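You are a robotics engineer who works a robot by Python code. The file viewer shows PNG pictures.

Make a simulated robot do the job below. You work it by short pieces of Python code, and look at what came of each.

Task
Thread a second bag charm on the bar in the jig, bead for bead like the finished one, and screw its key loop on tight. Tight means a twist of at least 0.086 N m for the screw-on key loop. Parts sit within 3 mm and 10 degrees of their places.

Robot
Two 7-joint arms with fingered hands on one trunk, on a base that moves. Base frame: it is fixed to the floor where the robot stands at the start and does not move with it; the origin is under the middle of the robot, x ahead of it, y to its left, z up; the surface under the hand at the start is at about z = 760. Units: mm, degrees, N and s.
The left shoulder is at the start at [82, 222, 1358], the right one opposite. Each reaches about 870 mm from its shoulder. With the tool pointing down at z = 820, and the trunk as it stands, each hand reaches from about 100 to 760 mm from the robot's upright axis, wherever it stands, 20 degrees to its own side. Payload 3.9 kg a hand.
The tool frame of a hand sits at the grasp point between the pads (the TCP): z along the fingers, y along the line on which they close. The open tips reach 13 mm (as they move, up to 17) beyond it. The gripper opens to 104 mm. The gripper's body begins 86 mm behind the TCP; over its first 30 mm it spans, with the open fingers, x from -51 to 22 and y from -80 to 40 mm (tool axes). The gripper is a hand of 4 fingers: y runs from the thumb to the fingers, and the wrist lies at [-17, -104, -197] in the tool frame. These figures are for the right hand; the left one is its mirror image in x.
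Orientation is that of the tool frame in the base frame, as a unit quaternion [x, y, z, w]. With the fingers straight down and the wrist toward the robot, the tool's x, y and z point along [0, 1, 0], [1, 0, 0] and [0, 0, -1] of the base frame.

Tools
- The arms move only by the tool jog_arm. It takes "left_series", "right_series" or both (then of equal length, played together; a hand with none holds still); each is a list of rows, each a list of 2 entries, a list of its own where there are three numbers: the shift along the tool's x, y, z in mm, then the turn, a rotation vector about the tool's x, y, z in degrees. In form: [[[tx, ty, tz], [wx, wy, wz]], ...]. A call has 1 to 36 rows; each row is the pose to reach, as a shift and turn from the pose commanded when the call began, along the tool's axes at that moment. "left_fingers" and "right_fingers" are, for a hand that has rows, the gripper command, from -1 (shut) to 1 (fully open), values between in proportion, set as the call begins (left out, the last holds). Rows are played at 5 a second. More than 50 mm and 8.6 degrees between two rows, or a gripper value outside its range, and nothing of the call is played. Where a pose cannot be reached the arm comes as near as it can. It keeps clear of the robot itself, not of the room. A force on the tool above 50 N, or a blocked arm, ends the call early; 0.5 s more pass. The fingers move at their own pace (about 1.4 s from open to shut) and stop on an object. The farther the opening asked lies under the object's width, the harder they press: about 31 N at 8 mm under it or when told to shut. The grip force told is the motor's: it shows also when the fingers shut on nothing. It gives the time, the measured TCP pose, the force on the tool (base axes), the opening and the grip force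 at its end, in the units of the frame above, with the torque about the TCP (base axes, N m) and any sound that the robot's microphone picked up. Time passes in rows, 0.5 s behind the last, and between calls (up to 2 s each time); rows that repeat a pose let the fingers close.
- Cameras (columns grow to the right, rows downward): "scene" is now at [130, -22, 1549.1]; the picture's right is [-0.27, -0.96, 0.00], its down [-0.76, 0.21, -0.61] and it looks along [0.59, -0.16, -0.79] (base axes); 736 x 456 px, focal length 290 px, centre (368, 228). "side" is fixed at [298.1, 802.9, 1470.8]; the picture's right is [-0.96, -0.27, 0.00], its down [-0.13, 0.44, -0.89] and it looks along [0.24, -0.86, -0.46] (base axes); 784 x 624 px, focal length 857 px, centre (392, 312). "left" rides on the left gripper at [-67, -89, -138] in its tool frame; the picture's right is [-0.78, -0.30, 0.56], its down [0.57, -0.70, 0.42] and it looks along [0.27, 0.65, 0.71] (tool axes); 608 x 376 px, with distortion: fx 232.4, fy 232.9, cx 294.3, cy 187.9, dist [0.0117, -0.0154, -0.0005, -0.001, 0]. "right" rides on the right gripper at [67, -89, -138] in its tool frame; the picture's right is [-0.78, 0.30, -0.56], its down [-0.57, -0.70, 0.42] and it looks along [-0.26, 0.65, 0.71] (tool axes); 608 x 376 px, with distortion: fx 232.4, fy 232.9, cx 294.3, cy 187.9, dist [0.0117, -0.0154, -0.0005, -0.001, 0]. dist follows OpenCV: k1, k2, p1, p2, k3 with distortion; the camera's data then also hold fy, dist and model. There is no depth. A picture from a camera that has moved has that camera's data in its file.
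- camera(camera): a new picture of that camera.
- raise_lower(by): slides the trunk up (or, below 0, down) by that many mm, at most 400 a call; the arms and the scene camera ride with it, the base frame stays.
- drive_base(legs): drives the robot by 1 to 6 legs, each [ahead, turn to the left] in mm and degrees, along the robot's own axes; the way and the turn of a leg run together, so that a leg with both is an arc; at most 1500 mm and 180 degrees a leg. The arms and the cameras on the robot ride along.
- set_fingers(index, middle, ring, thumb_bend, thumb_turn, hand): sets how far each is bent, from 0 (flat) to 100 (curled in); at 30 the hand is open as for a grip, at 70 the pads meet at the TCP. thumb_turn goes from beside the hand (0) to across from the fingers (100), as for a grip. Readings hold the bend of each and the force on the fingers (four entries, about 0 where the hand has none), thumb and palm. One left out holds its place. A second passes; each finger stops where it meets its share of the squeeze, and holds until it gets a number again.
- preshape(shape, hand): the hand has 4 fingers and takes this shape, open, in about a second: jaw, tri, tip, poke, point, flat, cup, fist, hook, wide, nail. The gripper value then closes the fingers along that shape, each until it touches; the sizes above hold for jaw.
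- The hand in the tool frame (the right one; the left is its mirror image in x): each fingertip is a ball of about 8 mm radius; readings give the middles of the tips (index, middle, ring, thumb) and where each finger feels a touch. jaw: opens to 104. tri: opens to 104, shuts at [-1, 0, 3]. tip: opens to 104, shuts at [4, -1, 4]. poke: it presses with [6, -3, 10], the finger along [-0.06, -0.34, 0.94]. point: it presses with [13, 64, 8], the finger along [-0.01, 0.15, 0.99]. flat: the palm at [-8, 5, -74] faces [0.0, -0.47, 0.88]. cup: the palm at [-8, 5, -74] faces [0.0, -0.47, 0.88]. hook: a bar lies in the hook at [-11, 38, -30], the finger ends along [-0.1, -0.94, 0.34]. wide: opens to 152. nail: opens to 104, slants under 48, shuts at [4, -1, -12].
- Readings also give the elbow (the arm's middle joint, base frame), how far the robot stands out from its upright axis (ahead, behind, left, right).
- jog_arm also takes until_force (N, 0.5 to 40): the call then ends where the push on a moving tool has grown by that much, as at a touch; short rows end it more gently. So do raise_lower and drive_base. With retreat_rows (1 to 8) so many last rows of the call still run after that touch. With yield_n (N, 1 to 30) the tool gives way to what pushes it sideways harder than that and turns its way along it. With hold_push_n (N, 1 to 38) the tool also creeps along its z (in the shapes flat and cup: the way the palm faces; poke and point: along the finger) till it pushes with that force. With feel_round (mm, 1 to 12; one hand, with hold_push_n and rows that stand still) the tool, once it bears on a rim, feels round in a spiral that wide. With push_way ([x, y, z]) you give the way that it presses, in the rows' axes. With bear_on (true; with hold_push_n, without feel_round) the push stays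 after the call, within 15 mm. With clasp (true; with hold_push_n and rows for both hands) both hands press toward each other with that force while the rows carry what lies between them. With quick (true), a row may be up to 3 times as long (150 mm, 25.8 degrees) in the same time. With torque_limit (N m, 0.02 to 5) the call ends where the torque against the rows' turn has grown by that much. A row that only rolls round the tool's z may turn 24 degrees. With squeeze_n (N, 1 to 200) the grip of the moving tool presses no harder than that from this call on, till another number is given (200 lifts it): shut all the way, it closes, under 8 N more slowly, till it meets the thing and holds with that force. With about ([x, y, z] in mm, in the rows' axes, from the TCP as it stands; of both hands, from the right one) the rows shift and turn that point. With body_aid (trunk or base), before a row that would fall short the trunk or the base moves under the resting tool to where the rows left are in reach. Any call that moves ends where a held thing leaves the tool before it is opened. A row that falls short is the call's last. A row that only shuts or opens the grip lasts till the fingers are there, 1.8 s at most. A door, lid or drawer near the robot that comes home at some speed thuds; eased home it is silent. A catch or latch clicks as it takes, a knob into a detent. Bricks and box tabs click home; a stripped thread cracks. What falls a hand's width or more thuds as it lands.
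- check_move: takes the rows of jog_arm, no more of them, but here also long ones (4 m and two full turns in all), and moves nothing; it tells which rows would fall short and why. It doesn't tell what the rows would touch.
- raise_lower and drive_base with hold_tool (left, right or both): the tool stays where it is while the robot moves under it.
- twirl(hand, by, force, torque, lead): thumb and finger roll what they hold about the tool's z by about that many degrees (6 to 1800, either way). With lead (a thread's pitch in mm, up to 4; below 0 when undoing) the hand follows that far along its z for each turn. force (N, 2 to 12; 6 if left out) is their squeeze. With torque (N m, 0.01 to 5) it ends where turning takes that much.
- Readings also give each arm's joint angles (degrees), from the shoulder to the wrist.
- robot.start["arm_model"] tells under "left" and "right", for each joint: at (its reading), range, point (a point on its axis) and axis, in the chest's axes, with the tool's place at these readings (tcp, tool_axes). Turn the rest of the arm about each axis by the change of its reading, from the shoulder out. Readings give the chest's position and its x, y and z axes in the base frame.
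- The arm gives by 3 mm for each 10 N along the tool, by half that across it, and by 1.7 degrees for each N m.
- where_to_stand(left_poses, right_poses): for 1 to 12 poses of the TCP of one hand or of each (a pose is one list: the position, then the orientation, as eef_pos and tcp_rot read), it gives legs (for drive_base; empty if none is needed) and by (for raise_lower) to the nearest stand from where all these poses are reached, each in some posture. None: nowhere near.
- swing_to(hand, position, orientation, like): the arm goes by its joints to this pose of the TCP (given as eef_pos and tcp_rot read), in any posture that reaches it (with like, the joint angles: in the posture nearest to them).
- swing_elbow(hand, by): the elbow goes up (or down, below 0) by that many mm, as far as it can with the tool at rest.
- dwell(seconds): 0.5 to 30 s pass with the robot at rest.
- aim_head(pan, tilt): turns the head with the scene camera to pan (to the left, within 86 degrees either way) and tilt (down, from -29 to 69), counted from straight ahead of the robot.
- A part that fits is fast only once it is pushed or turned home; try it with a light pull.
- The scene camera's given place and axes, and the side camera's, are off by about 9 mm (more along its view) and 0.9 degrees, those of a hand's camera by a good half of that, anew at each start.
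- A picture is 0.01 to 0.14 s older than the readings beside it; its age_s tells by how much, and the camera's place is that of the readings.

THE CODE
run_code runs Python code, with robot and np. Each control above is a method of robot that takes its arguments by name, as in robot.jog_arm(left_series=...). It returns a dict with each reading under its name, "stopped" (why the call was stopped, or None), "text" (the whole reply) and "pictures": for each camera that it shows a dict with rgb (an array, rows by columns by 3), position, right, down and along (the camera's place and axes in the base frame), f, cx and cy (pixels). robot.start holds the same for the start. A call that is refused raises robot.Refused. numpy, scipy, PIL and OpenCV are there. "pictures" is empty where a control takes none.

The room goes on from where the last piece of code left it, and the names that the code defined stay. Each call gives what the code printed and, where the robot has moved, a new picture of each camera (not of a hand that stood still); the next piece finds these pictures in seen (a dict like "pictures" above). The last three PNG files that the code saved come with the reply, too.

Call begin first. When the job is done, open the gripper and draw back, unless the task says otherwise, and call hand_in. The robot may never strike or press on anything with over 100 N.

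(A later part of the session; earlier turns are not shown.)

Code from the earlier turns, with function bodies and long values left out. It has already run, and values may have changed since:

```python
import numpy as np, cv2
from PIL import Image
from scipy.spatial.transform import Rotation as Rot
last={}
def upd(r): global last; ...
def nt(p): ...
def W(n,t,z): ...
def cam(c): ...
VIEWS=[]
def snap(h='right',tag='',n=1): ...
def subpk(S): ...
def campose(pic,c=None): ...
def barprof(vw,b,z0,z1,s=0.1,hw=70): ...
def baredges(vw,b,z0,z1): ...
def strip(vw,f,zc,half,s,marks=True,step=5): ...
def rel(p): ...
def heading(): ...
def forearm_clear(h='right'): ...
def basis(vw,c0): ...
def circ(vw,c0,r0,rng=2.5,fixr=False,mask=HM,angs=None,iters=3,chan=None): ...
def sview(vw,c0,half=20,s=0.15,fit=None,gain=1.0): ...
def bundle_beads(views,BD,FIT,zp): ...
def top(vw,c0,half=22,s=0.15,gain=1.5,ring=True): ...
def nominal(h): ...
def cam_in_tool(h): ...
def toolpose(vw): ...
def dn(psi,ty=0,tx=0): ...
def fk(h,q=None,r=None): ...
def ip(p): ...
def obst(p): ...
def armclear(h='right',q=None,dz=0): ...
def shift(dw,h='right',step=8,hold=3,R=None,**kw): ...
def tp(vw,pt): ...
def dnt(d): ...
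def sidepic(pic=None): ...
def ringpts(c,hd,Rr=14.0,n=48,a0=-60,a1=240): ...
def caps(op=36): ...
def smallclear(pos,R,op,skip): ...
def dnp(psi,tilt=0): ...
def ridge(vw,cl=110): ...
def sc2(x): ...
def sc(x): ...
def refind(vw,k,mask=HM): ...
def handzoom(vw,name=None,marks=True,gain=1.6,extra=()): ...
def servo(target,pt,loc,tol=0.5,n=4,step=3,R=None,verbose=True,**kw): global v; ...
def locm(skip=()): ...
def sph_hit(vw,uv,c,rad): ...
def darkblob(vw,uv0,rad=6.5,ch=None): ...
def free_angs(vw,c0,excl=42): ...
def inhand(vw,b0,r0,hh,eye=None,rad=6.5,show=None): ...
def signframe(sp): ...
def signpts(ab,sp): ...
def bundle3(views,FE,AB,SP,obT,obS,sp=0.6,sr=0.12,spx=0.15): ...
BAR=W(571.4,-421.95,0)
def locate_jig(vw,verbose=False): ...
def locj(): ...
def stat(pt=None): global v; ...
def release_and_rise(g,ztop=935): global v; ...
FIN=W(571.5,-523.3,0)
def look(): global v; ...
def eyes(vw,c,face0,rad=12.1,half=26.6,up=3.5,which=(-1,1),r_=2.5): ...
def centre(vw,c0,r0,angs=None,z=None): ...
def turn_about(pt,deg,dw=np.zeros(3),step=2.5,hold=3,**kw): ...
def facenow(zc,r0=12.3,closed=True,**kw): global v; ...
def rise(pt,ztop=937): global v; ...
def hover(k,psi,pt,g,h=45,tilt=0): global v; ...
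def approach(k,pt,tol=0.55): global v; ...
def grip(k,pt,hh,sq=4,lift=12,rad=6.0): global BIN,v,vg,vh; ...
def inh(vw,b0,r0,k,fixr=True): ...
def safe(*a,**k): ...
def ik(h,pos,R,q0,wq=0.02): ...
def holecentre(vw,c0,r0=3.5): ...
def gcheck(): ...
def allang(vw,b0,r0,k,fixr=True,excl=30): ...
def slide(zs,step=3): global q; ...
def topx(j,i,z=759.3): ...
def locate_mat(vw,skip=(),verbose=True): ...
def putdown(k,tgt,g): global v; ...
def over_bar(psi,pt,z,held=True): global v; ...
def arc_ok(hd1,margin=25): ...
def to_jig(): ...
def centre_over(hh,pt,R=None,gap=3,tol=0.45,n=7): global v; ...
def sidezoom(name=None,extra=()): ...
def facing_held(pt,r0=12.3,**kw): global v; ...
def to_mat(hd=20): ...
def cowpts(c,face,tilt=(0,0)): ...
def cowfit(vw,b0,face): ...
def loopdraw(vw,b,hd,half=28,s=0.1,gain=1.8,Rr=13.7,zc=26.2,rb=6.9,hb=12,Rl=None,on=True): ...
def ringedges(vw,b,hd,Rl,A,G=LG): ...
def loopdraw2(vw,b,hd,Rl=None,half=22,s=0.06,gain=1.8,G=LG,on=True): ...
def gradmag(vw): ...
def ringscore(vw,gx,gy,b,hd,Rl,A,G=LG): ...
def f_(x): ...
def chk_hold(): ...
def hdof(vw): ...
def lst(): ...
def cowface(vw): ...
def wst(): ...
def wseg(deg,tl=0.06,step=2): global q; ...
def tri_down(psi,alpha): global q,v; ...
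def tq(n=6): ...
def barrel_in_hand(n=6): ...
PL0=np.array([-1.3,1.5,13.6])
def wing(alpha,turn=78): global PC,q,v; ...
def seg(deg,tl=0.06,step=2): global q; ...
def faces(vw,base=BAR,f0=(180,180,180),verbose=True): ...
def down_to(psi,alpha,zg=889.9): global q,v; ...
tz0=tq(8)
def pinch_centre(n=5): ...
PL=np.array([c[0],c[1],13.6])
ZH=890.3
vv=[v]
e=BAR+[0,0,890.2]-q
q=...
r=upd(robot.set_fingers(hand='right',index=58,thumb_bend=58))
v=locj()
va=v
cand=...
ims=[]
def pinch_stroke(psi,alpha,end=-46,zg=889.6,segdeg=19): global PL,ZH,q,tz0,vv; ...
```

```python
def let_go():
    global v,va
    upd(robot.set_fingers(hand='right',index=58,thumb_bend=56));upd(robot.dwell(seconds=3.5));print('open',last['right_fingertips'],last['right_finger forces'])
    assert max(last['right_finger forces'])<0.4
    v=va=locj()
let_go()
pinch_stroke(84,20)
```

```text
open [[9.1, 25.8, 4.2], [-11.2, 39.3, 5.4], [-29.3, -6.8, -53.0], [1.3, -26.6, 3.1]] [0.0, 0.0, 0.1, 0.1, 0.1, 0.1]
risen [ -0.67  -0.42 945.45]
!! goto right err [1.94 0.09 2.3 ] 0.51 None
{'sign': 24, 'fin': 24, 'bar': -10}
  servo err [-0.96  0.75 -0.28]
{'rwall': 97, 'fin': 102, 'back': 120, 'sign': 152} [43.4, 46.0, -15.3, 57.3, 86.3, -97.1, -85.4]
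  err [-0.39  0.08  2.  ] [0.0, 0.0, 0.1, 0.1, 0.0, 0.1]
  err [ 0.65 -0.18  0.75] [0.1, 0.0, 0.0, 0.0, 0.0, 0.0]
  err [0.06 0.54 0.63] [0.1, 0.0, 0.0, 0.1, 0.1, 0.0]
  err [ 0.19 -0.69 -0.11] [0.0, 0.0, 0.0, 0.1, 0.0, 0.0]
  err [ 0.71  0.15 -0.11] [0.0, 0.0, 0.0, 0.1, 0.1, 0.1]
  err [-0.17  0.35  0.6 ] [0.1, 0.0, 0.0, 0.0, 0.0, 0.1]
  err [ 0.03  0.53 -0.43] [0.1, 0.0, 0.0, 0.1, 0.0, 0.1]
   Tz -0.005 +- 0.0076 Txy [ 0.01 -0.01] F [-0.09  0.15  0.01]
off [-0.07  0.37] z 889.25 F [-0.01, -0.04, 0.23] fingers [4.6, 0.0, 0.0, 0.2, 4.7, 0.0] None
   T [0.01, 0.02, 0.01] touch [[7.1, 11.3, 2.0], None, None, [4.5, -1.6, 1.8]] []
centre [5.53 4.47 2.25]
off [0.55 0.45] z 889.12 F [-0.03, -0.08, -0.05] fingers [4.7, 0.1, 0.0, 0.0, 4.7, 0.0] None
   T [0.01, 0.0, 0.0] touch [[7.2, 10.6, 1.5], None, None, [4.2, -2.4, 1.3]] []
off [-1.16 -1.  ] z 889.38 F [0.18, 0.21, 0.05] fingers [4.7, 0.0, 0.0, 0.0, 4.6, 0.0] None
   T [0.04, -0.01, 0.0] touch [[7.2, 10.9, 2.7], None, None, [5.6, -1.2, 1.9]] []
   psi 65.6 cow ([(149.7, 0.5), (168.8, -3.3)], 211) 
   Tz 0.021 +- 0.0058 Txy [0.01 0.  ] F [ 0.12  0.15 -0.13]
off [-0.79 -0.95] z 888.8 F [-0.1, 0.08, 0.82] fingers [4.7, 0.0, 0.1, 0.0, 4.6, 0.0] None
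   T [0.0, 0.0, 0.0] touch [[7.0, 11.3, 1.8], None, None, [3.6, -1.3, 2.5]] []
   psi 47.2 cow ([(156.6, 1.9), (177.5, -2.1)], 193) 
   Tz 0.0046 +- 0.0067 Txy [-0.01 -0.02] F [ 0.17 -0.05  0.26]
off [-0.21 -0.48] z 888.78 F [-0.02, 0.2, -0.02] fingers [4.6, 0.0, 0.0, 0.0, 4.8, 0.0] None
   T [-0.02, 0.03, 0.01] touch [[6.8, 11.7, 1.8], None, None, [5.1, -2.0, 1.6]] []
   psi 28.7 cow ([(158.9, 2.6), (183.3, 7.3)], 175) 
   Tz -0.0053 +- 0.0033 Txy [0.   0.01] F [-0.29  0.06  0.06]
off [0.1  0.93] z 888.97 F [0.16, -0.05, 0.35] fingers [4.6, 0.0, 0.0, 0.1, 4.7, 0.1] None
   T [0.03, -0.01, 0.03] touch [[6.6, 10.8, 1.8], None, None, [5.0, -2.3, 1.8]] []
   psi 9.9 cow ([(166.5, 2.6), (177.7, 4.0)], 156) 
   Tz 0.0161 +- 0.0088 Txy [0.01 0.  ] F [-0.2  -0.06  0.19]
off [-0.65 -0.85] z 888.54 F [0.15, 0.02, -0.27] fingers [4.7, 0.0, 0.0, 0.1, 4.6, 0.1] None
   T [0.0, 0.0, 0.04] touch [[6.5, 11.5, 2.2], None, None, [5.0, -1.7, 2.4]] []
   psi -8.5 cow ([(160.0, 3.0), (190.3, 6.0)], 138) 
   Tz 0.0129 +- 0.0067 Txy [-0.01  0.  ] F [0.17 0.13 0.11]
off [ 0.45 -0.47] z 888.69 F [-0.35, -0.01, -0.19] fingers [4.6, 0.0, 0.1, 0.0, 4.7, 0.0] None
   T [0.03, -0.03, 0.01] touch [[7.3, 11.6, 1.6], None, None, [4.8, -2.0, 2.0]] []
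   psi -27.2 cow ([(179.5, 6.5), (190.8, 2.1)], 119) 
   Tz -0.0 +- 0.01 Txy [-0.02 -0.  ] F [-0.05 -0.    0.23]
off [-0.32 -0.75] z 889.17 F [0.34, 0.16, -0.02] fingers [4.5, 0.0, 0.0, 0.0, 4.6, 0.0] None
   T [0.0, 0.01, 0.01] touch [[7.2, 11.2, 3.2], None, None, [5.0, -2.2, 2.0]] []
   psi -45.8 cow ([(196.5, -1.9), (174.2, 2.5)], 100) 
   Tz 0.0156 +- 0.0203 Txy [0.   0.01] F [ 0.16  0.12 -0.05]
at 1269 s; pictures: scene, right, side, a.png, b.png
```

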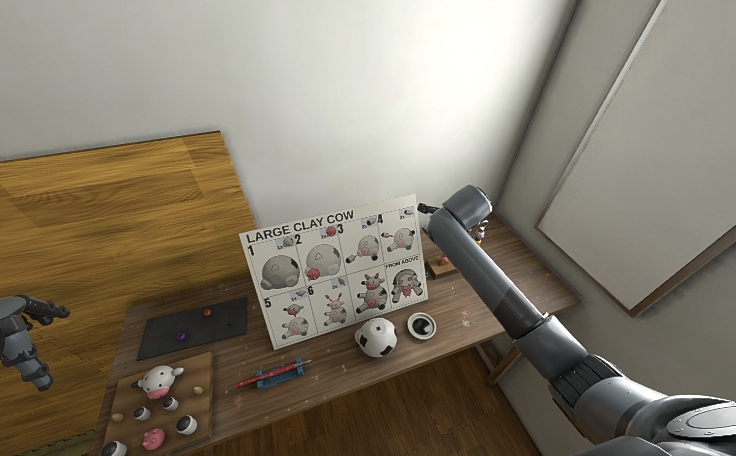

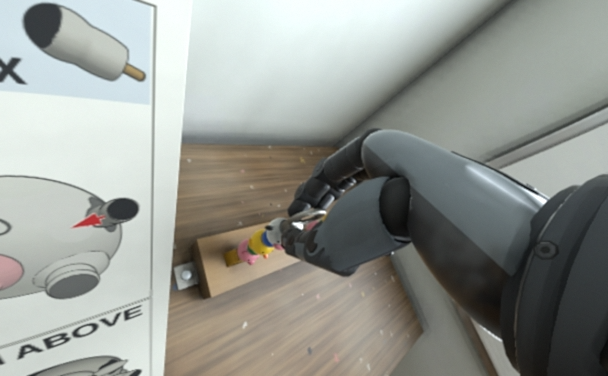

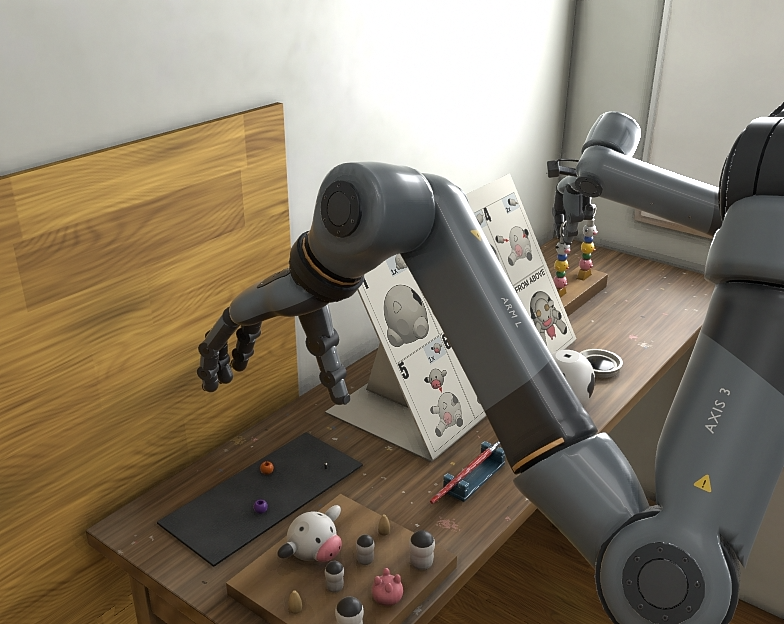

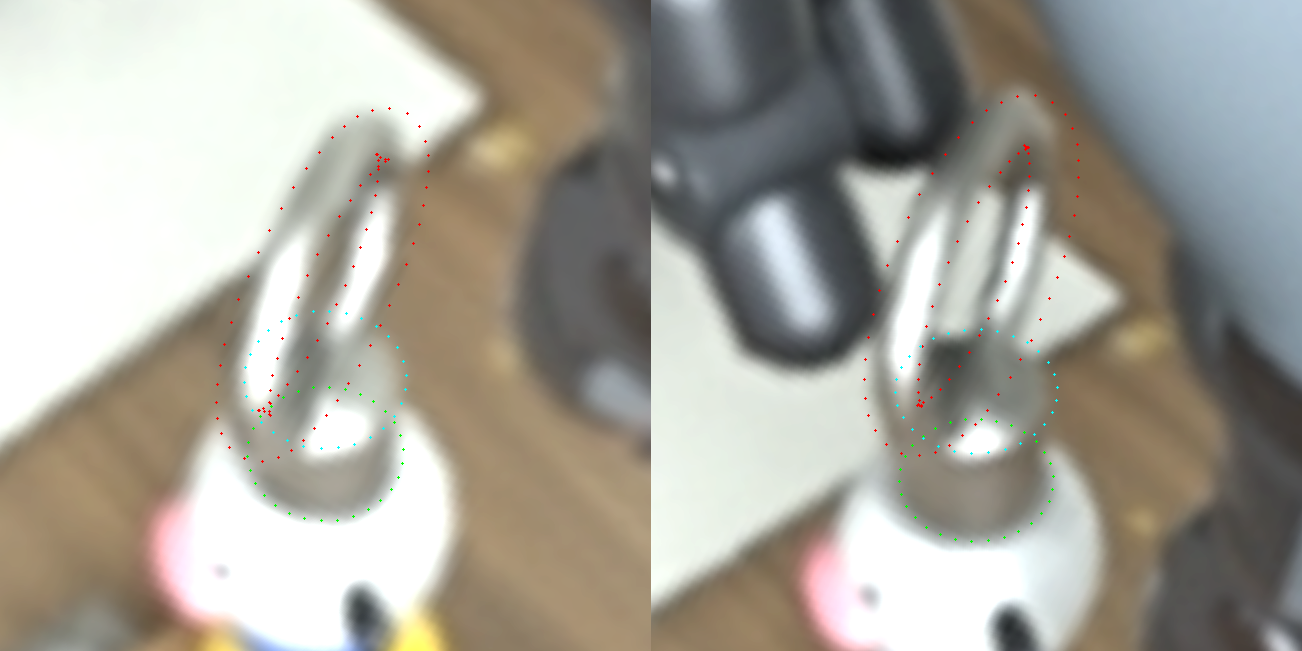

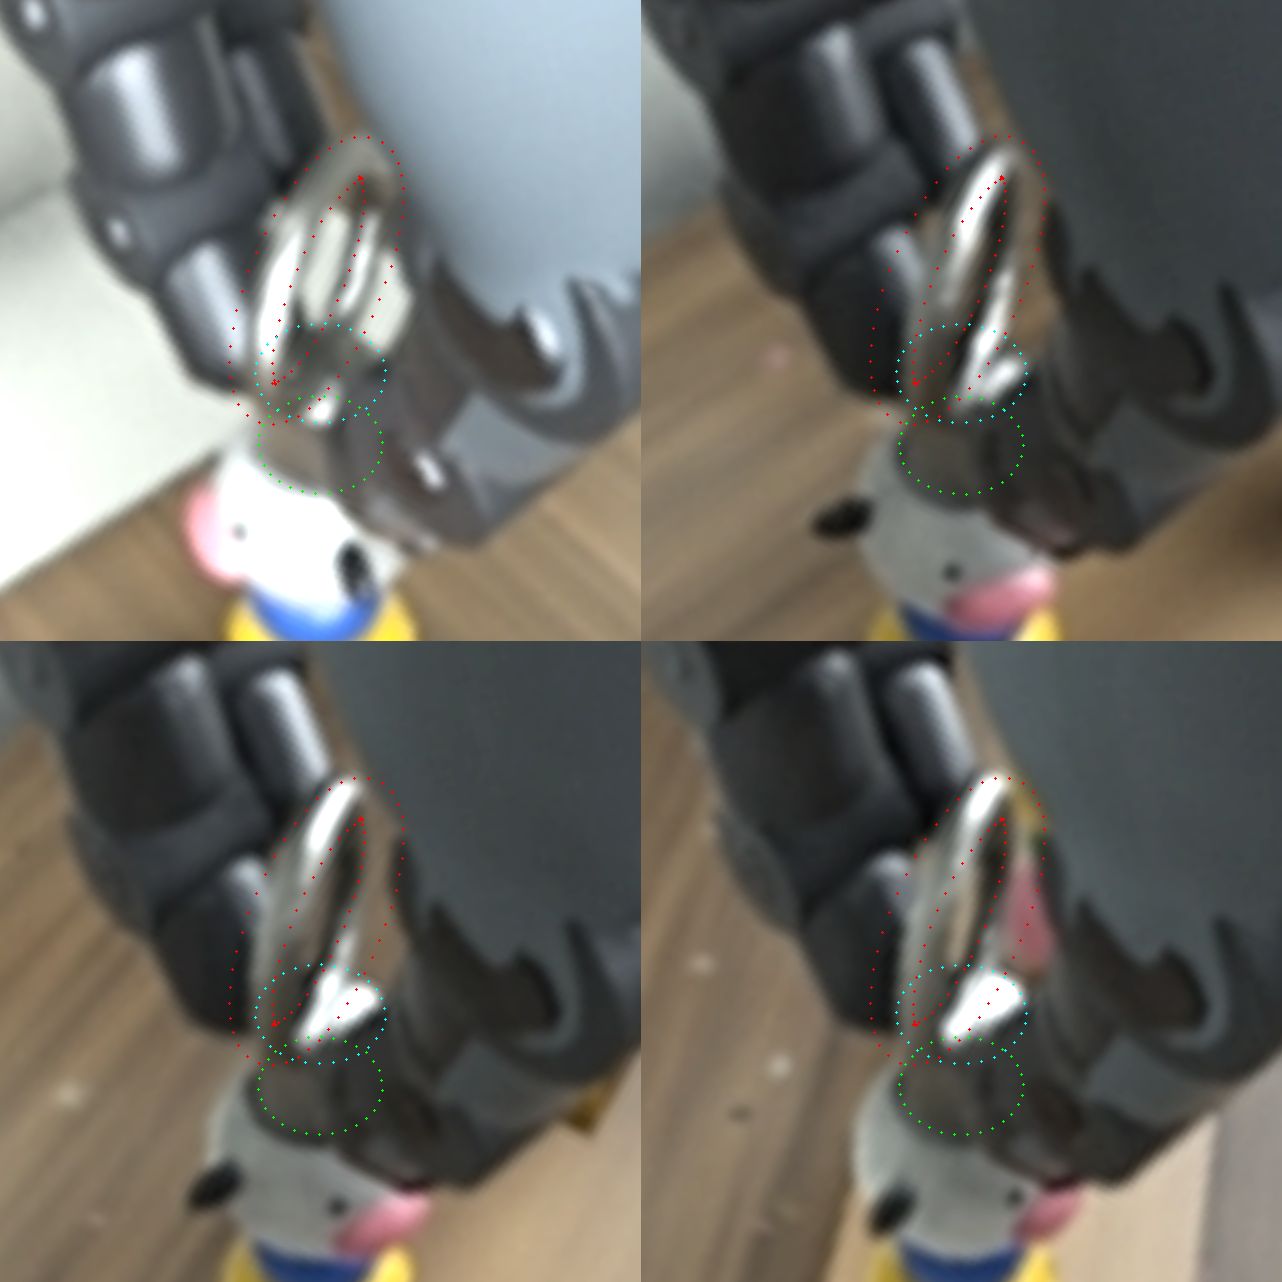

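```python
let_go()
PL=np.array([5.2,3.3,13.6]);rise(PL,950)
safe(W(500,-440,965),dn(-35),step=10,astep=4,margin=8)
safe(W(460,-480,930),dn(-40),step=12,astep=4)
safe(W(455,-520,858),dn(-45),step=12,astep=4,hold=4)
v=locate_jig(snap('right','look',8),True);vl2=v;print(dnt(campose(v)[0]-BAR),armclear(),last['right_joint angles'])
Image.fromarray(np.hstack([loopdraw2(v,BAR+[0,0,890.0],80,gain=1.0,half=26,s=0.07),loopdraw2(v,FIN+[0,0,890.0],90,gain=1.0,half=26,s=0.07)])).save('a.png')
s=sidepic();s['rgb']=np.mean([s['rgb']]+[cam('side')['rgb'] for _ in range(7)],0).astype(np.uint8);sideA=s
Image.fromarray(np.hstack([strip(s,BAR,895,(200,330),0.12),strip(s,FIN,895,(200,330),0.12)])).save('b.png');sidezoom('c.png')
```

```text
open [[8.9, 24.2, 4.1], [-11.2, 39.3, 5.4], [-29.3, -6.8, -53.0], [0.6, -26.7, 2.2]] [0.0, 0.0, 0.0, 0.1, 0.1, 0.1]
risen [  0.15   0.41 950.38]
jig 14 0 [ 0.54  1.66 -0.36  0.07 -0.22  0.07] med 0.06988592882649414
[-134.14   18.58  996.84] {'rwall': 167, 'table': 191, 'bar': 195, 'fin': 198} [-6.5, 31.2, 1.3, 102.8, 4.9, -69.2, 47.2]
at 1283 s; pictures: scene, right, side, a.png, b.png, c.png
```

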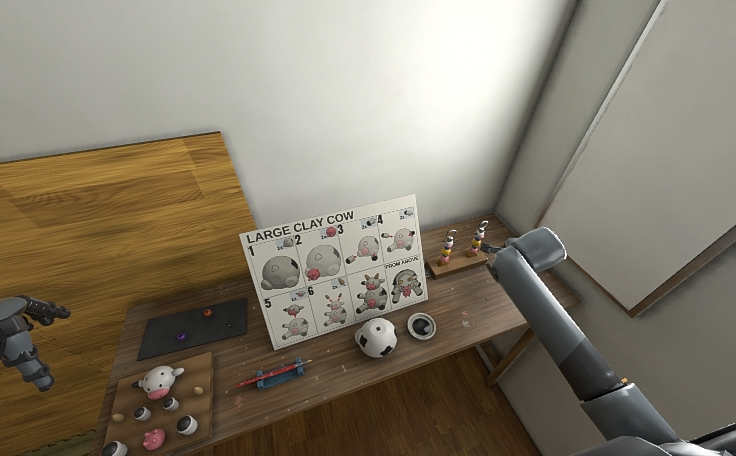

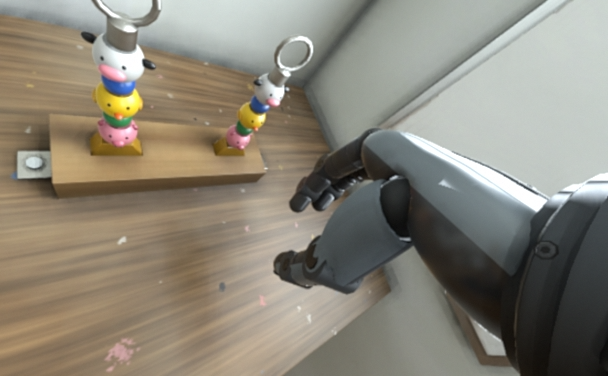

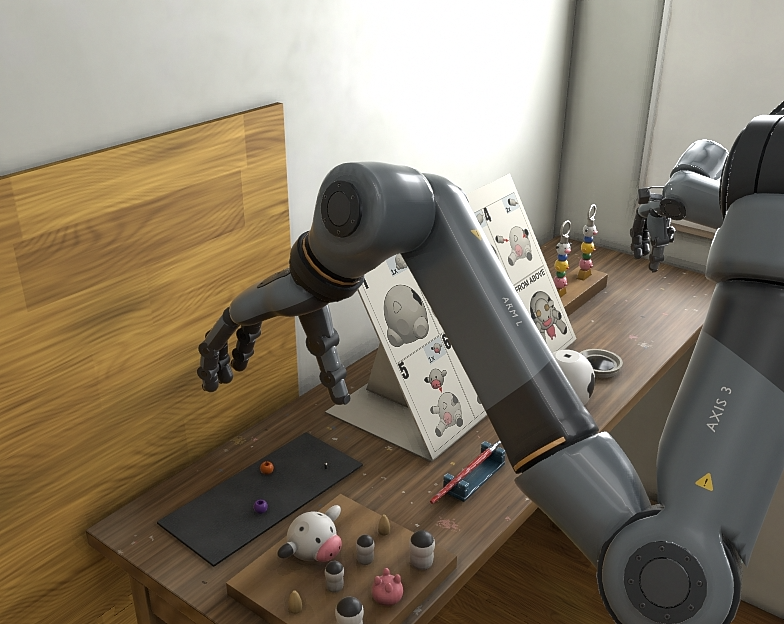

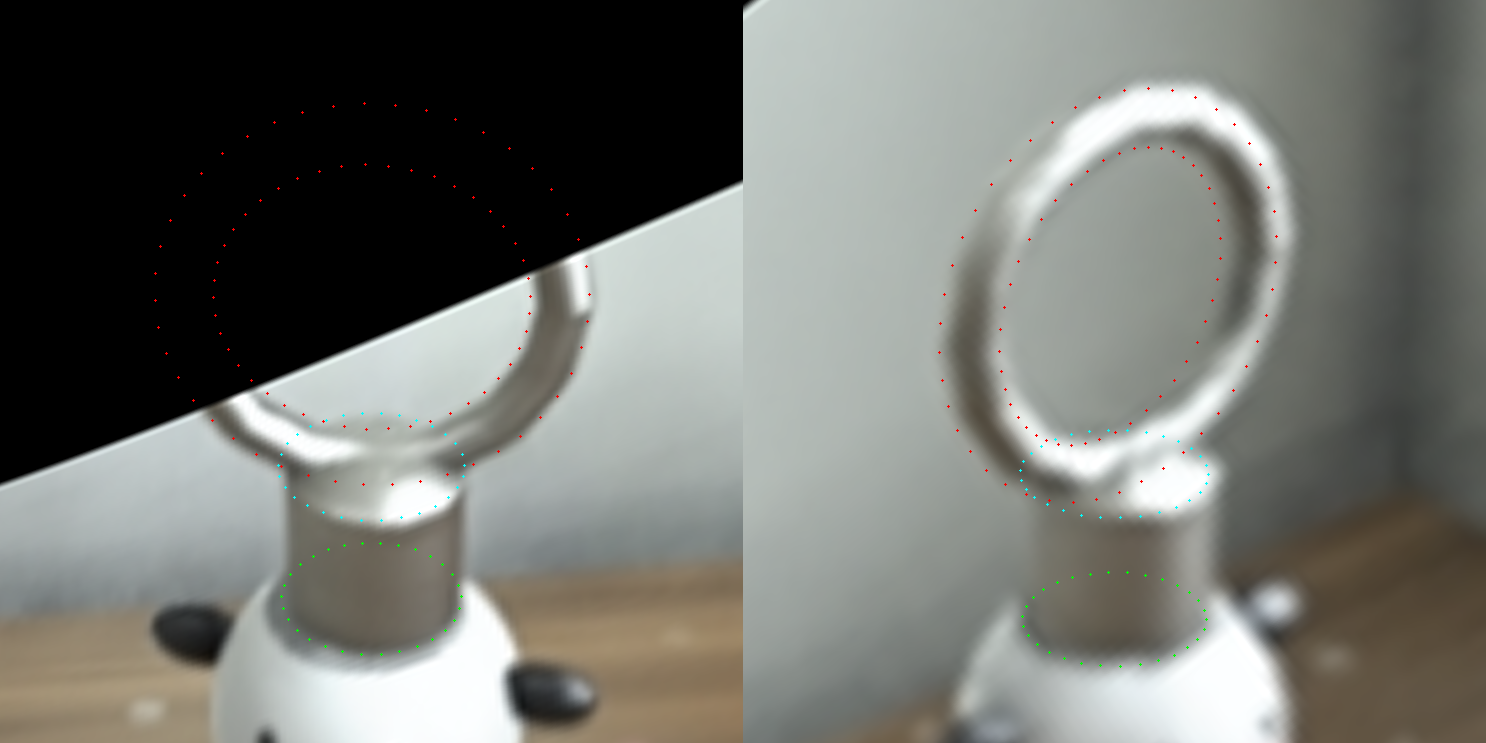

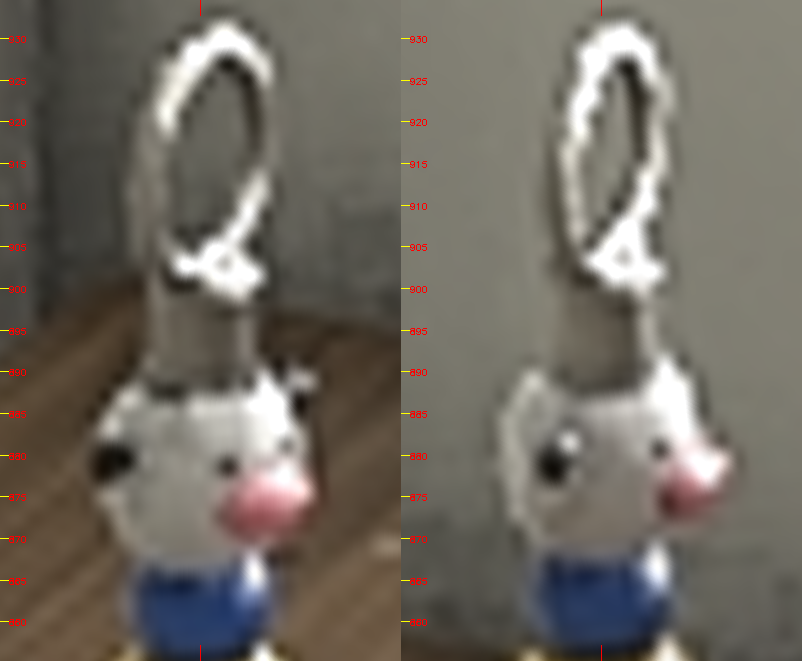

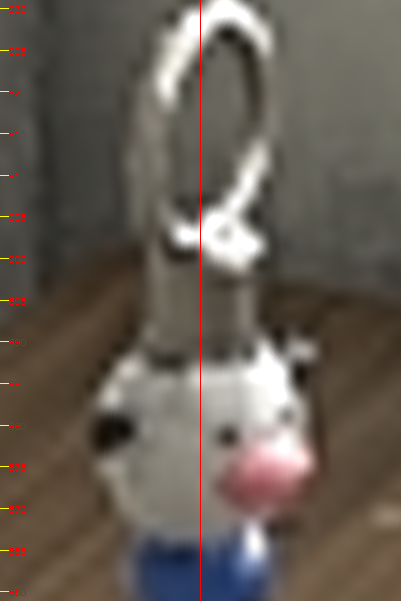

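```python
def ring_heading(vw,a0,rng=30,zb=890.0):
    gx,gy=gradmag(vw);A=np.arange(-40,221,5.);best=[]
    for hd in np.arange(a0-rng,a0+rng+1,2.):
        sc=max(ringscore(vw,gx,gy,BAR+W(dx,dy,zb),hd,Rot.identity(),A) for dx in (-1.2,-0.4,0.4) for dy in (-0.8,0,0.8))
        best.append((sc,hd))
    return max(best)[1]
safe(W(460,-480,930),dn(-30),step=12,astep=4)
safe(W(495,-425,965),dn(0),step=12,astep=4,margin=8)
PL=np.array([5.2,3.3,13.6]);R=dn(24);safe(BAR+[0,0,946]-R.apply(PL),R,step=8,astep=4,hold=3,margin=8);v=locj()
print(ring_heading(v,80))
def seg(deg,tl=0.05,step=2,push=1.0):
    global q,v
    e=BAR-q;e[2]=0
    r=turn_about(PL,deg,dw=e*0.6,step=step,hold=2,torque_limit=tl,hold_push_n=push)
    v=locj();q=tp(v,PL)
    print('  psi',round(hdof(v)),'off',dnt(q-BAR).round(1),'F',last.get('right_mean force'),'ff',last['right_finger forces'][0],last['right_finger forces'][4],r['text'][r['text'].find('head pan'):][30:]);return r
pinch_stroke(24,80,zg=890.0,segdeg=24)
```

```text
!! goto right err [ 2.49 -0.71  0.2 ] 0.66 None
86.0
risen [  0.15   0.13 943.87]
{'sign': 42, 'fin': 50, 'bar': -10}
  servo err [-0.71 -0.09 -0.54]
{'fin': 134, 'rwall': 137, 'sign': 172, 'bar': 188} [16.4, 46.8, -4.5, 94.7, 59.8, -70.3, -18.0]
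  err [-0.6  -0.32  0.08] [0.1, 0.0, 0.0, 0.1, 0.1, 0.1]
  err [ 0.45 -0.7  -0.04] [0.1, 0.0, 0.0, 0.0, 0.1, 0.1]
  err [-0.39 -0.3  -0.19] [0.1, 0.1, 0.0, 0.1, 0.0, 0.1]
   Tz -0.0009 +- 0.0073 Txy [-0.   -0.01] F [-0.11  0.11 -0.01]
off [-0.51 -0.32] z 890.23 F [-0.04, -0.16, 0.89] fingers [4.8, 0.1, 0.1, 0.1, 4.8, 0.0] None
   T [0.02, -0.02, 0.02] touch [[7.4, 12.4, 3.2], None, None, [4.3, -0.5, 2.1]] []
centre [5.85 5.35 2.6 ]
off [0.44 0.49] z 890.84 F [-0.04, -0.24, 0.03] fingers [4.4, 0.0, 0.1, 0.0, 4.4, 0.0] None
   T [-0.03, 0.01, 0.0] touch [[6.9, 11.8, 3.7], None, None, [4.9, -1.3, 2.2]] []
  psi 1 off [ -0.3   0.1 889.5] F [-0.03, -0.1, 1.62] ff 4.5 4.3 
   Tz 0.0076 +- 0.0176 Txy [ 0.   -0.03] F [ 0.08 -0.09  1.44]
  psi -22 off [  0.1  -0.3 889.4] F [-0.47, 0.12, 1.08] ff 4.4 4.4 
   Tz 0.024 +- 0.0203 Txy [ 0.03 -0.03] F [-0.29  0.32  1.72]
  psi -46 off [ -0.5  -0.3 889.3] F [0.48, -0.34, 1.1] ff 4.5 4.3 
   Tz 0.016 +- 0.0088 Txy [-0.02 -0.02] F [-0.1   0.13  0.75]
at 1324 s; pictures: scene, right, side, a.png, b.png
```

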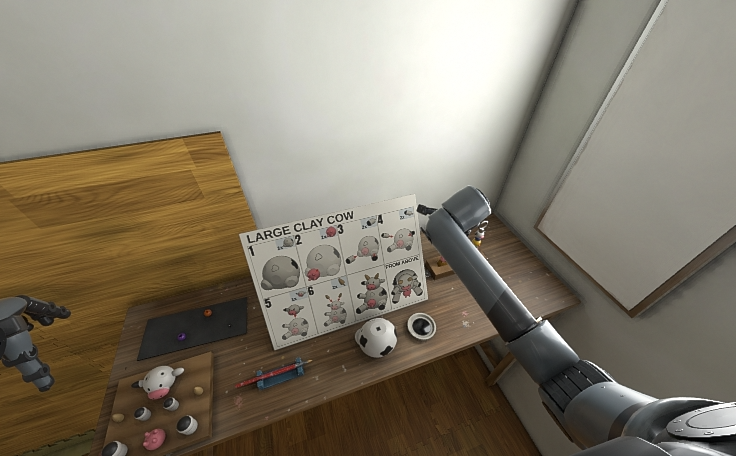

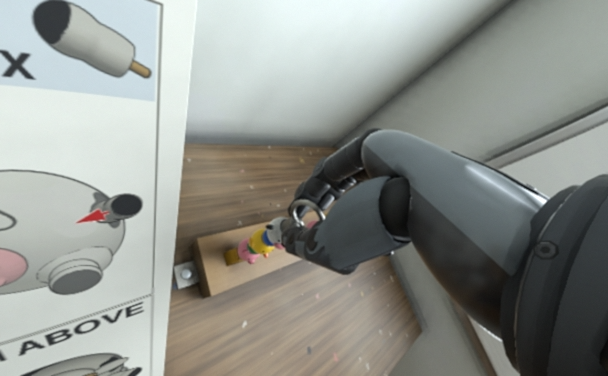

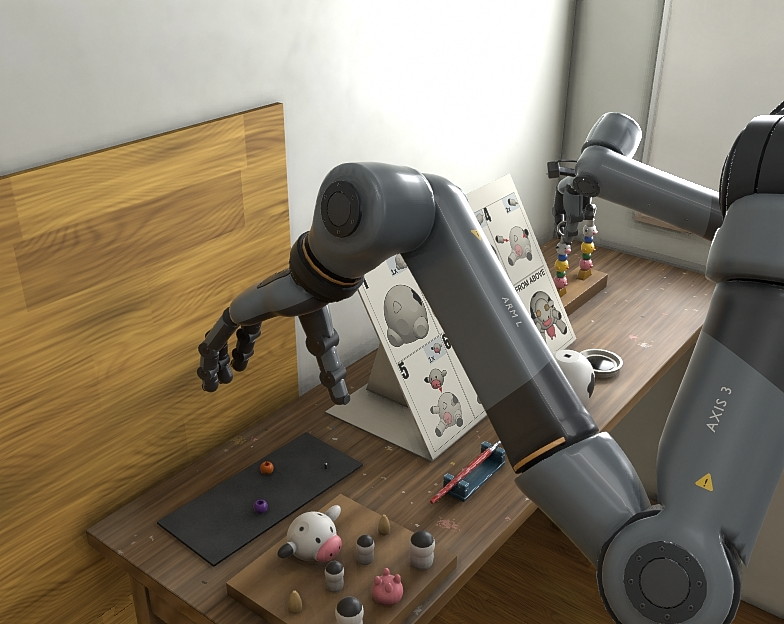

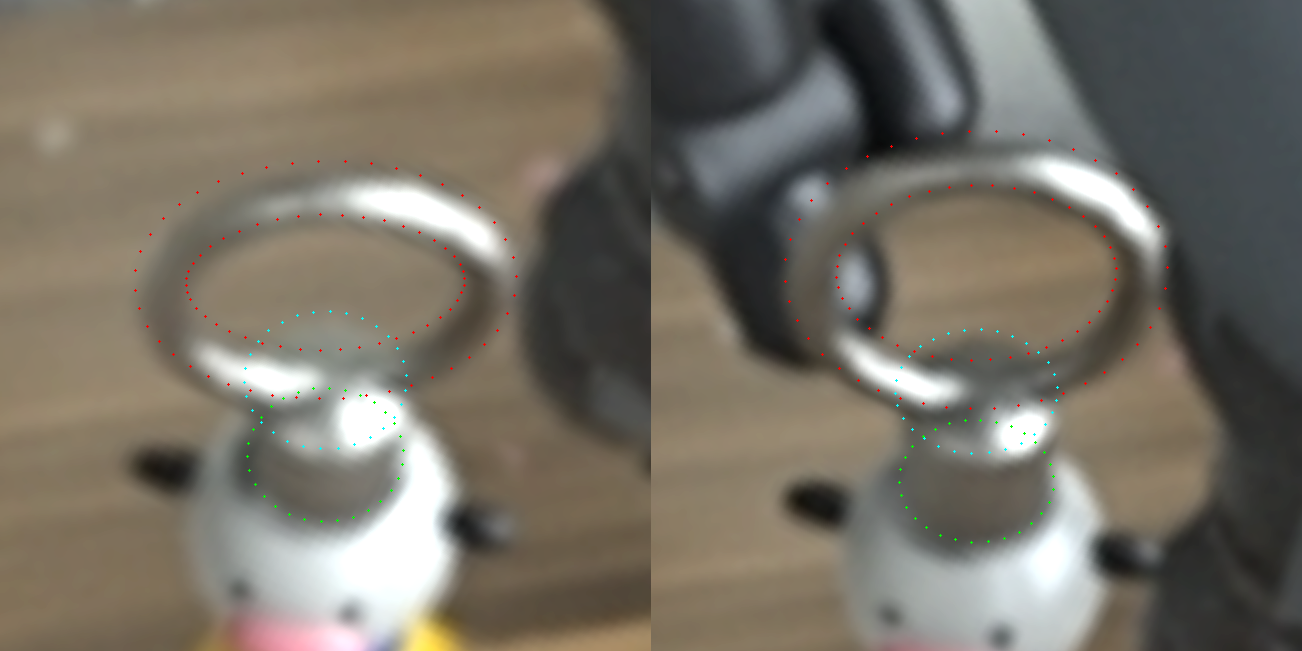

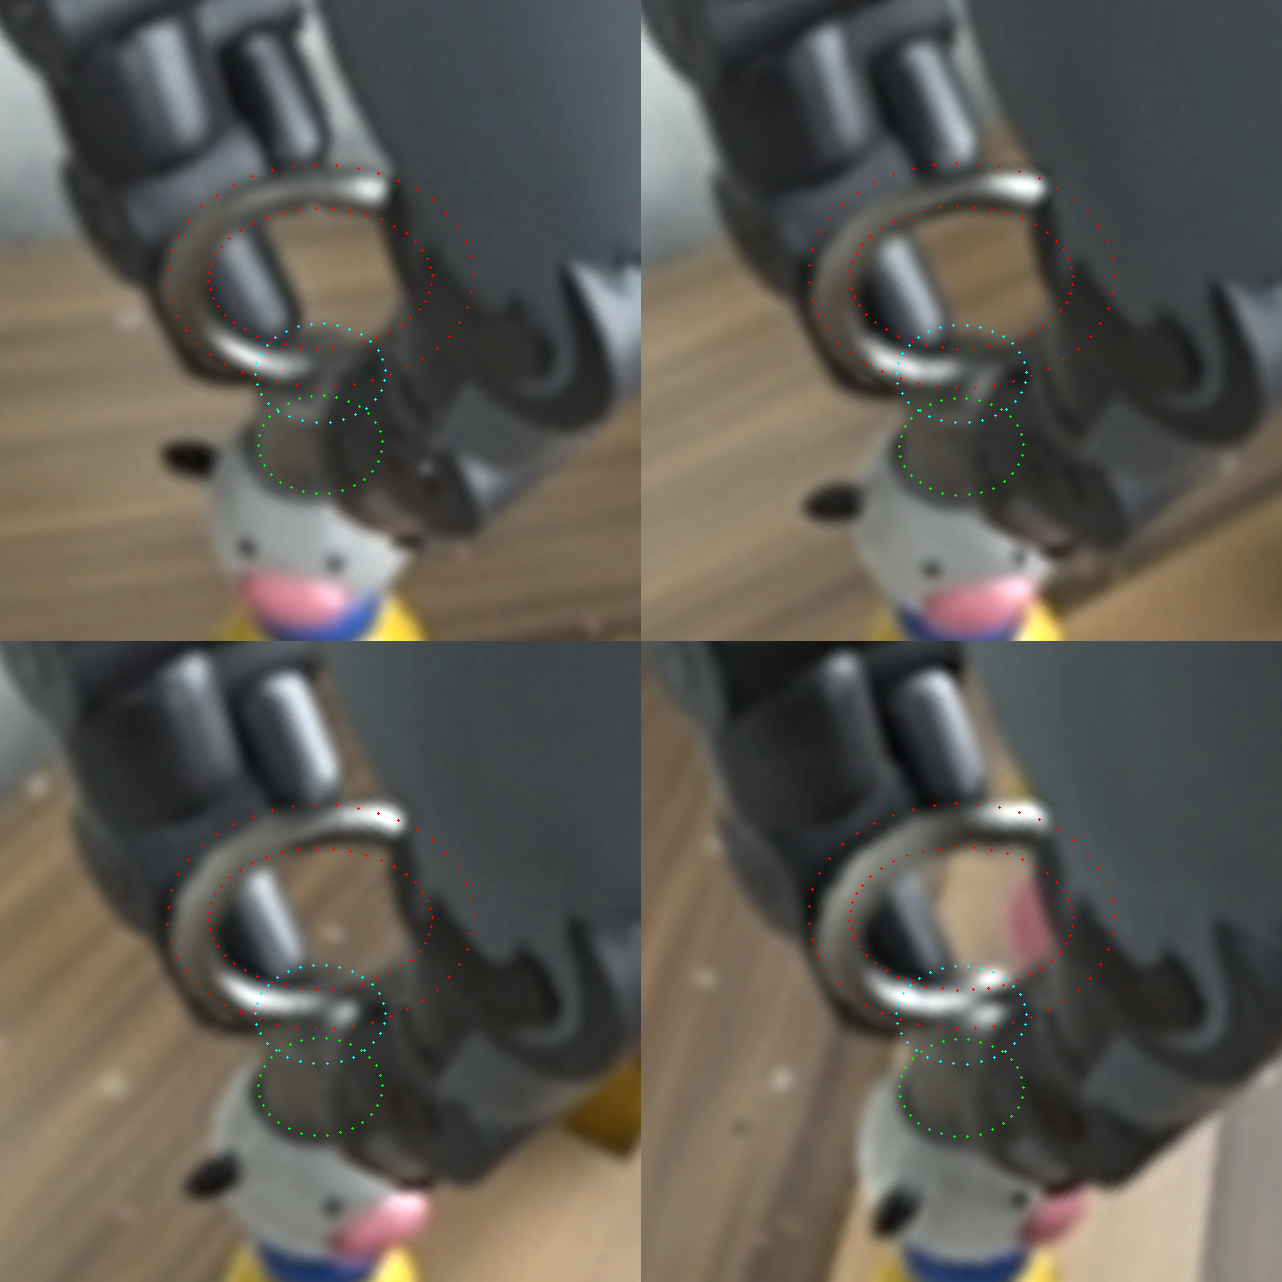

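```python
TOT=850
def next_stroke(a_guess):
    global TOT,r_stop
    let_go();al=ring_heading(v,a_guess,16);print('== ring',al,'guess',a_guess)
    if abs(al-a_guess)>10: al=(al+a_guess)/2
    al%=180
    psi=min(84,al+180-60) if al<55 else al-56
    pinch_stroke(psi,al,zg=890.0,segdeg=26)
    done=hdof(v)>-43
    TOT+=psi-hdof(v)-7
    return done,(al-(psi-hdof(v))+7)%180
done,ag=next_stroke(15);print(done,ag,TOT)
if not done:
    done,ag=next_stroke(ag);print(done,ag,TOT)
import os
os.remove('a.png')
```

```text
open [[8.6, 24.1, 4.2], [-11.2, 39.3, 5.4], [-29.3, -6.8, -53.0], [1.2, -27.5, 3.4]] [0.0, 0.0, 0.0, 0.0, 0.0, 0.0]
== ring 23.0 guess 15
risen [ -0.68  -0.1  944.97]
{'sign': 24, 'fin': 24, 'bar': -10}
!! goto right err [-1.37  1.93 -1.2 ] 0.43 None
  servo err [ 1.01 -0.19 -0.12]
{'rwall': 96, 'fin': 101, 'back': 121, 'sign': 153} [43.5, 43.1, -10.5, 55.8, 81.4, -99.3, -86.1]
  err [ 0.21  0.76 -0.01] [0.0, 0.1, 0.1, 0.0, 0.1, 0.0]
  err [ 0.02 -0.17 -0.13] [0.0, 0.1, 0.0, 0.0, 0.0, 0.0]
   Tz 0.0171 +- 0.0061 Txy [ 0.   -0.01] F [0.05 0.05 0.01]
off [-0.07 -0.18] z 890.05 F [-0.15, -0.2, 0.46] fingers [4.7, 0.1, 0.0, 0.1, 4.9, 0.0] None
   T [0.02, 0.0, 0.04] touch [[6.5, 12.1, 1.3], None, None, [4.1, -0.8, 2.7]] []
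centre [4.94 5.56 2.17]
off [0.01 0.22] z 890.26 F [-0.23, -0.12, 0.29] fingers [4.8, 0.1, 0.0, 0.0, 4.6, 0.0] None
   T [-0.01, -0.04, 0.01] touch [[5.6, 11.6, 3.1], None, None, [4.5, -0.8, 2.2]] []
  psi 58 off [ -0.4  -0.2 889.4] F [0.2, -0.19, 1.74] ff 5.1 4.8 
   Tz 0.0198 +- 0.0 Txy [ 0.01 -0.03] F [0.02 0.18 1.18]
  psi 32 off [ -0.   -0.2 889.5] F [0.16, -0.13, 1.3] ff 5.0 5.0 
   Tz -0.0092 +- 0.0058 Txy [ 0.01 -0.02] F [ 0.06 -0.09  0.75]
  psi 6 off [  0.2  -0.7 889.1] F [0.16, 0.46, 1.01] ff 5.1 5.0 
   Tz 0.0083 +- 0.0285 Txy [ 0.01 -0.01] F [ 0.14 -0.17  1.86]
  psi -20 off [ -0.2  -1.  888.9] F [0.49, 0.24, 0.75] ff 4.8 4.7 
   Tz 0.0122 +- 0.0153 Txy [ 0.01 -0.01] F [-0.03 -0.29  1.66]
  psi -46 off [ -0.2  -0.4 888.7] F [0.17, 0.18, 1.07] ff 4.4 4.2 
   Tz -0.016 +- 0.0088 Txy [ 0. -0.] F [0.28 0.25 1.03]
False 79.85833546573073 973.1416645342692
open [[10.1, 24.3, 3.3], [-11.2, 39.3, 5.4], [-29.3, -6.8, -53.0], [1.5, -27.3, 2.4]] [0.1, 0.1, 0.0, 0.0, 0.0, 0.0]
== ring 95.85833546573073 guess 79.85833546573073
risen [ -0.3    0.36 945.  ]
!! goto right err [ 3.09 -1.69  0.5 ] 0.27 None
{'sign': 36, 'fin': 49, 'bar': -10}
  servo err [-0.5   0.94 -0.59]
{'fin': 127, 'rwall': 127, 'sign': 171, 'bar': 186} [19.4, 37.4, 3.7, 90.7, 56.9, -79.8, -31.7]
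  err [0.47 1.06 0.33] [0.0, 0.0, 0.0, 0.0, 0.0, 0.0]
  err [ 0.32  0.12 -0.83] [0.0, 0.0, 0.0, 0.0, 0.0, 0.1]
  err [0.43 0.01 0.33] [0.0, 0.0, 0.0, 0.1, 0.1, 0.0]
   Tz 0.0106 +- 0.0142 Txy [ 0.01 -0.01] F [-0.14  0.14 -0.2 ]
off [0.38 0.04] z 890.33 F [-0.26, -0.11, 0.2] fingers [4.6, 0.0, 0.1, 0.0, 4.8, 0.0] None
   T [0.01, 0.02, 0.01] touch [[6.6, 10.9, 2.5], None, None, [4.4, -0.6, 1.8]] []
centre [5.   5.23 2.16]
off [0.18 0.04] z 890.61 F [-0.17, -0.03, -0.77] fingers [4.4, 0.0, 0.1, 0.0, 4.4, 0.1] None
   T [-0.02, -0.02, -0.01] touch [[6.1, 10.9, 3.2], None, None, [3.5, -1.0, 2.4]] []
  psi 6 off [  0.1  -0.2 889.4] F [0.07, 0.09, 1.65] ff 5.2 4.8 
   Tz -0.0118 +- 0.0115 Txy [-0.03 -0.02] F [0.14 0.35 1.16]
  psi -20 off [  0.1  -1.  889.5] F [-0.36, 0.46, 1.43] ff 5.2 5.1 
   Tz 0.0115 +- 0.0067 Txy [-0.01 -0.02] F [0.16 0.26 1.15]
  psi -46 off [ -0.3  -0.6 889.2] F [0.03, -0.6, 1.49] ff 5.2 4.8 
   Tz 0.0231 +- 0.01 Txy [-0.   -0.04] F [-0.12 -0.43  1.58]
False 17.03094159435014 1043.9690584056498
at 1428 s; pictures: scene, side, b.png
```

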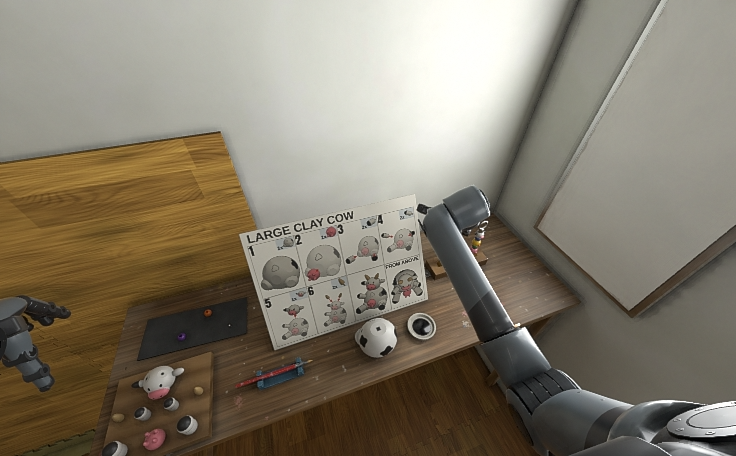

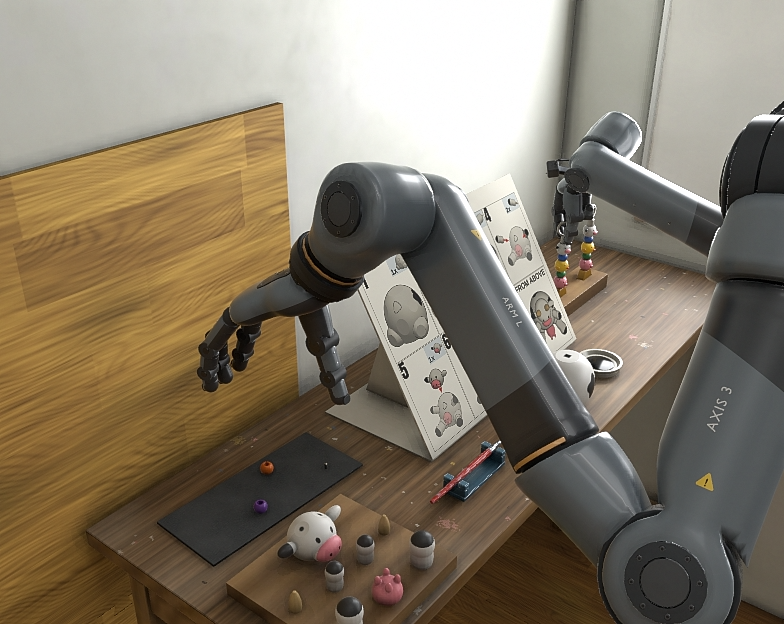

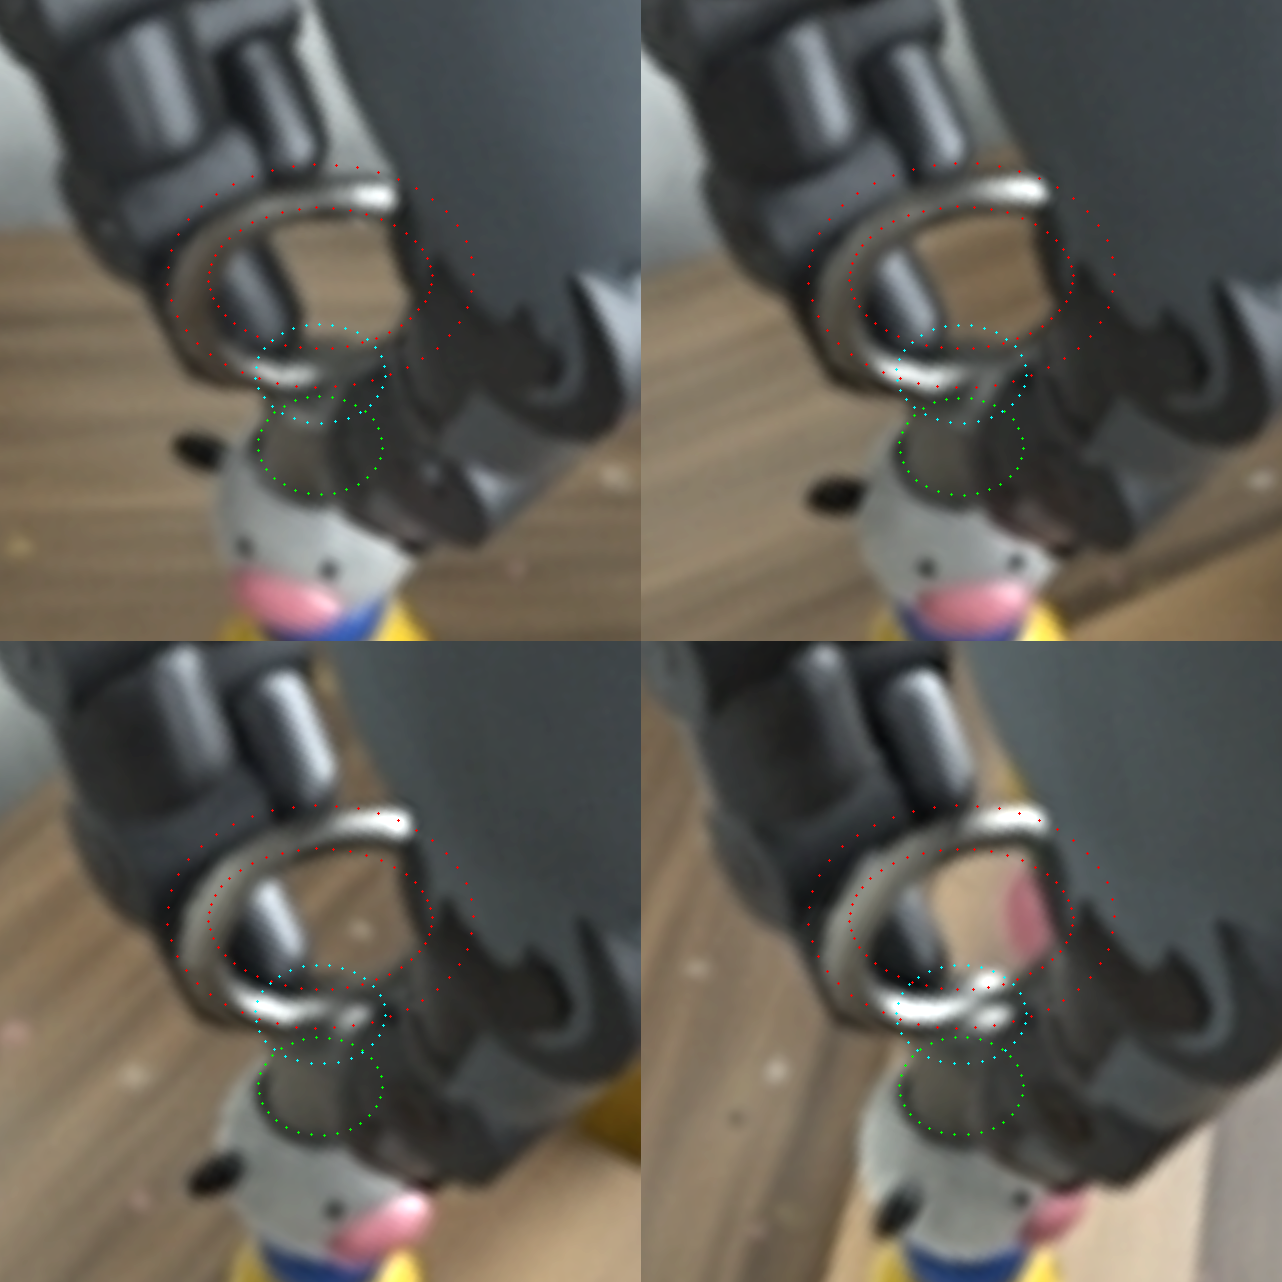

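```python
print(armclear(),last['right_joint angles'],nt(np.array(last['right_elbow'])))
let_go()
cand=[x for x in VIEWS[240:] if x.get('hand')=='right' and 'c' in x and abs(hdof(x)+47)<4 and x['tips'][0][1]>20 and abs(tp(x,PL0)[2]-890)<4]
print([(x['i'],round(hdof(x)),float(round(tp(x,PL0)[2],1))) for x in cand])
sel=[cand[0],cand[4],cand[6],cand[-1]]
Image.fromarray(np.hstack([loopdraw2(x,BAR+[0,0,890.0],a,gain=1.2,half=26,s=0.07)[:,120:520] for x,a in zip(sel,(30,20,20,20))])).save('a.png')
```

```text
{'sign': 124, 'bar': 185, 'table': 187, 'cow': 193} [14.8, 14.3, -1.3, 92.7, -11.0, -80.7, 45.5] [ 151.28 -303.96 1004.4 ]
open [[8.9, 22.8, 1.8], [-11.2, 39.3, 5.4], [-29.3, -6.8, -53.0], [1.5, -26.9, 3.0]] [0.0, 0.0, 0.0, 0.1, 0.0, 0.1]
[(247, -46, 890.6), (277, -48, 888.3), (310, -48, 890.6), (335, -47, 890.1), (350, -46, 889.2), (371, -46, 889.7), (387, -46, 888.9), (401, -46, 888.5), (414, -46, 888.6)]
at 1433 s; pictures: scene, right, side, a.png
```

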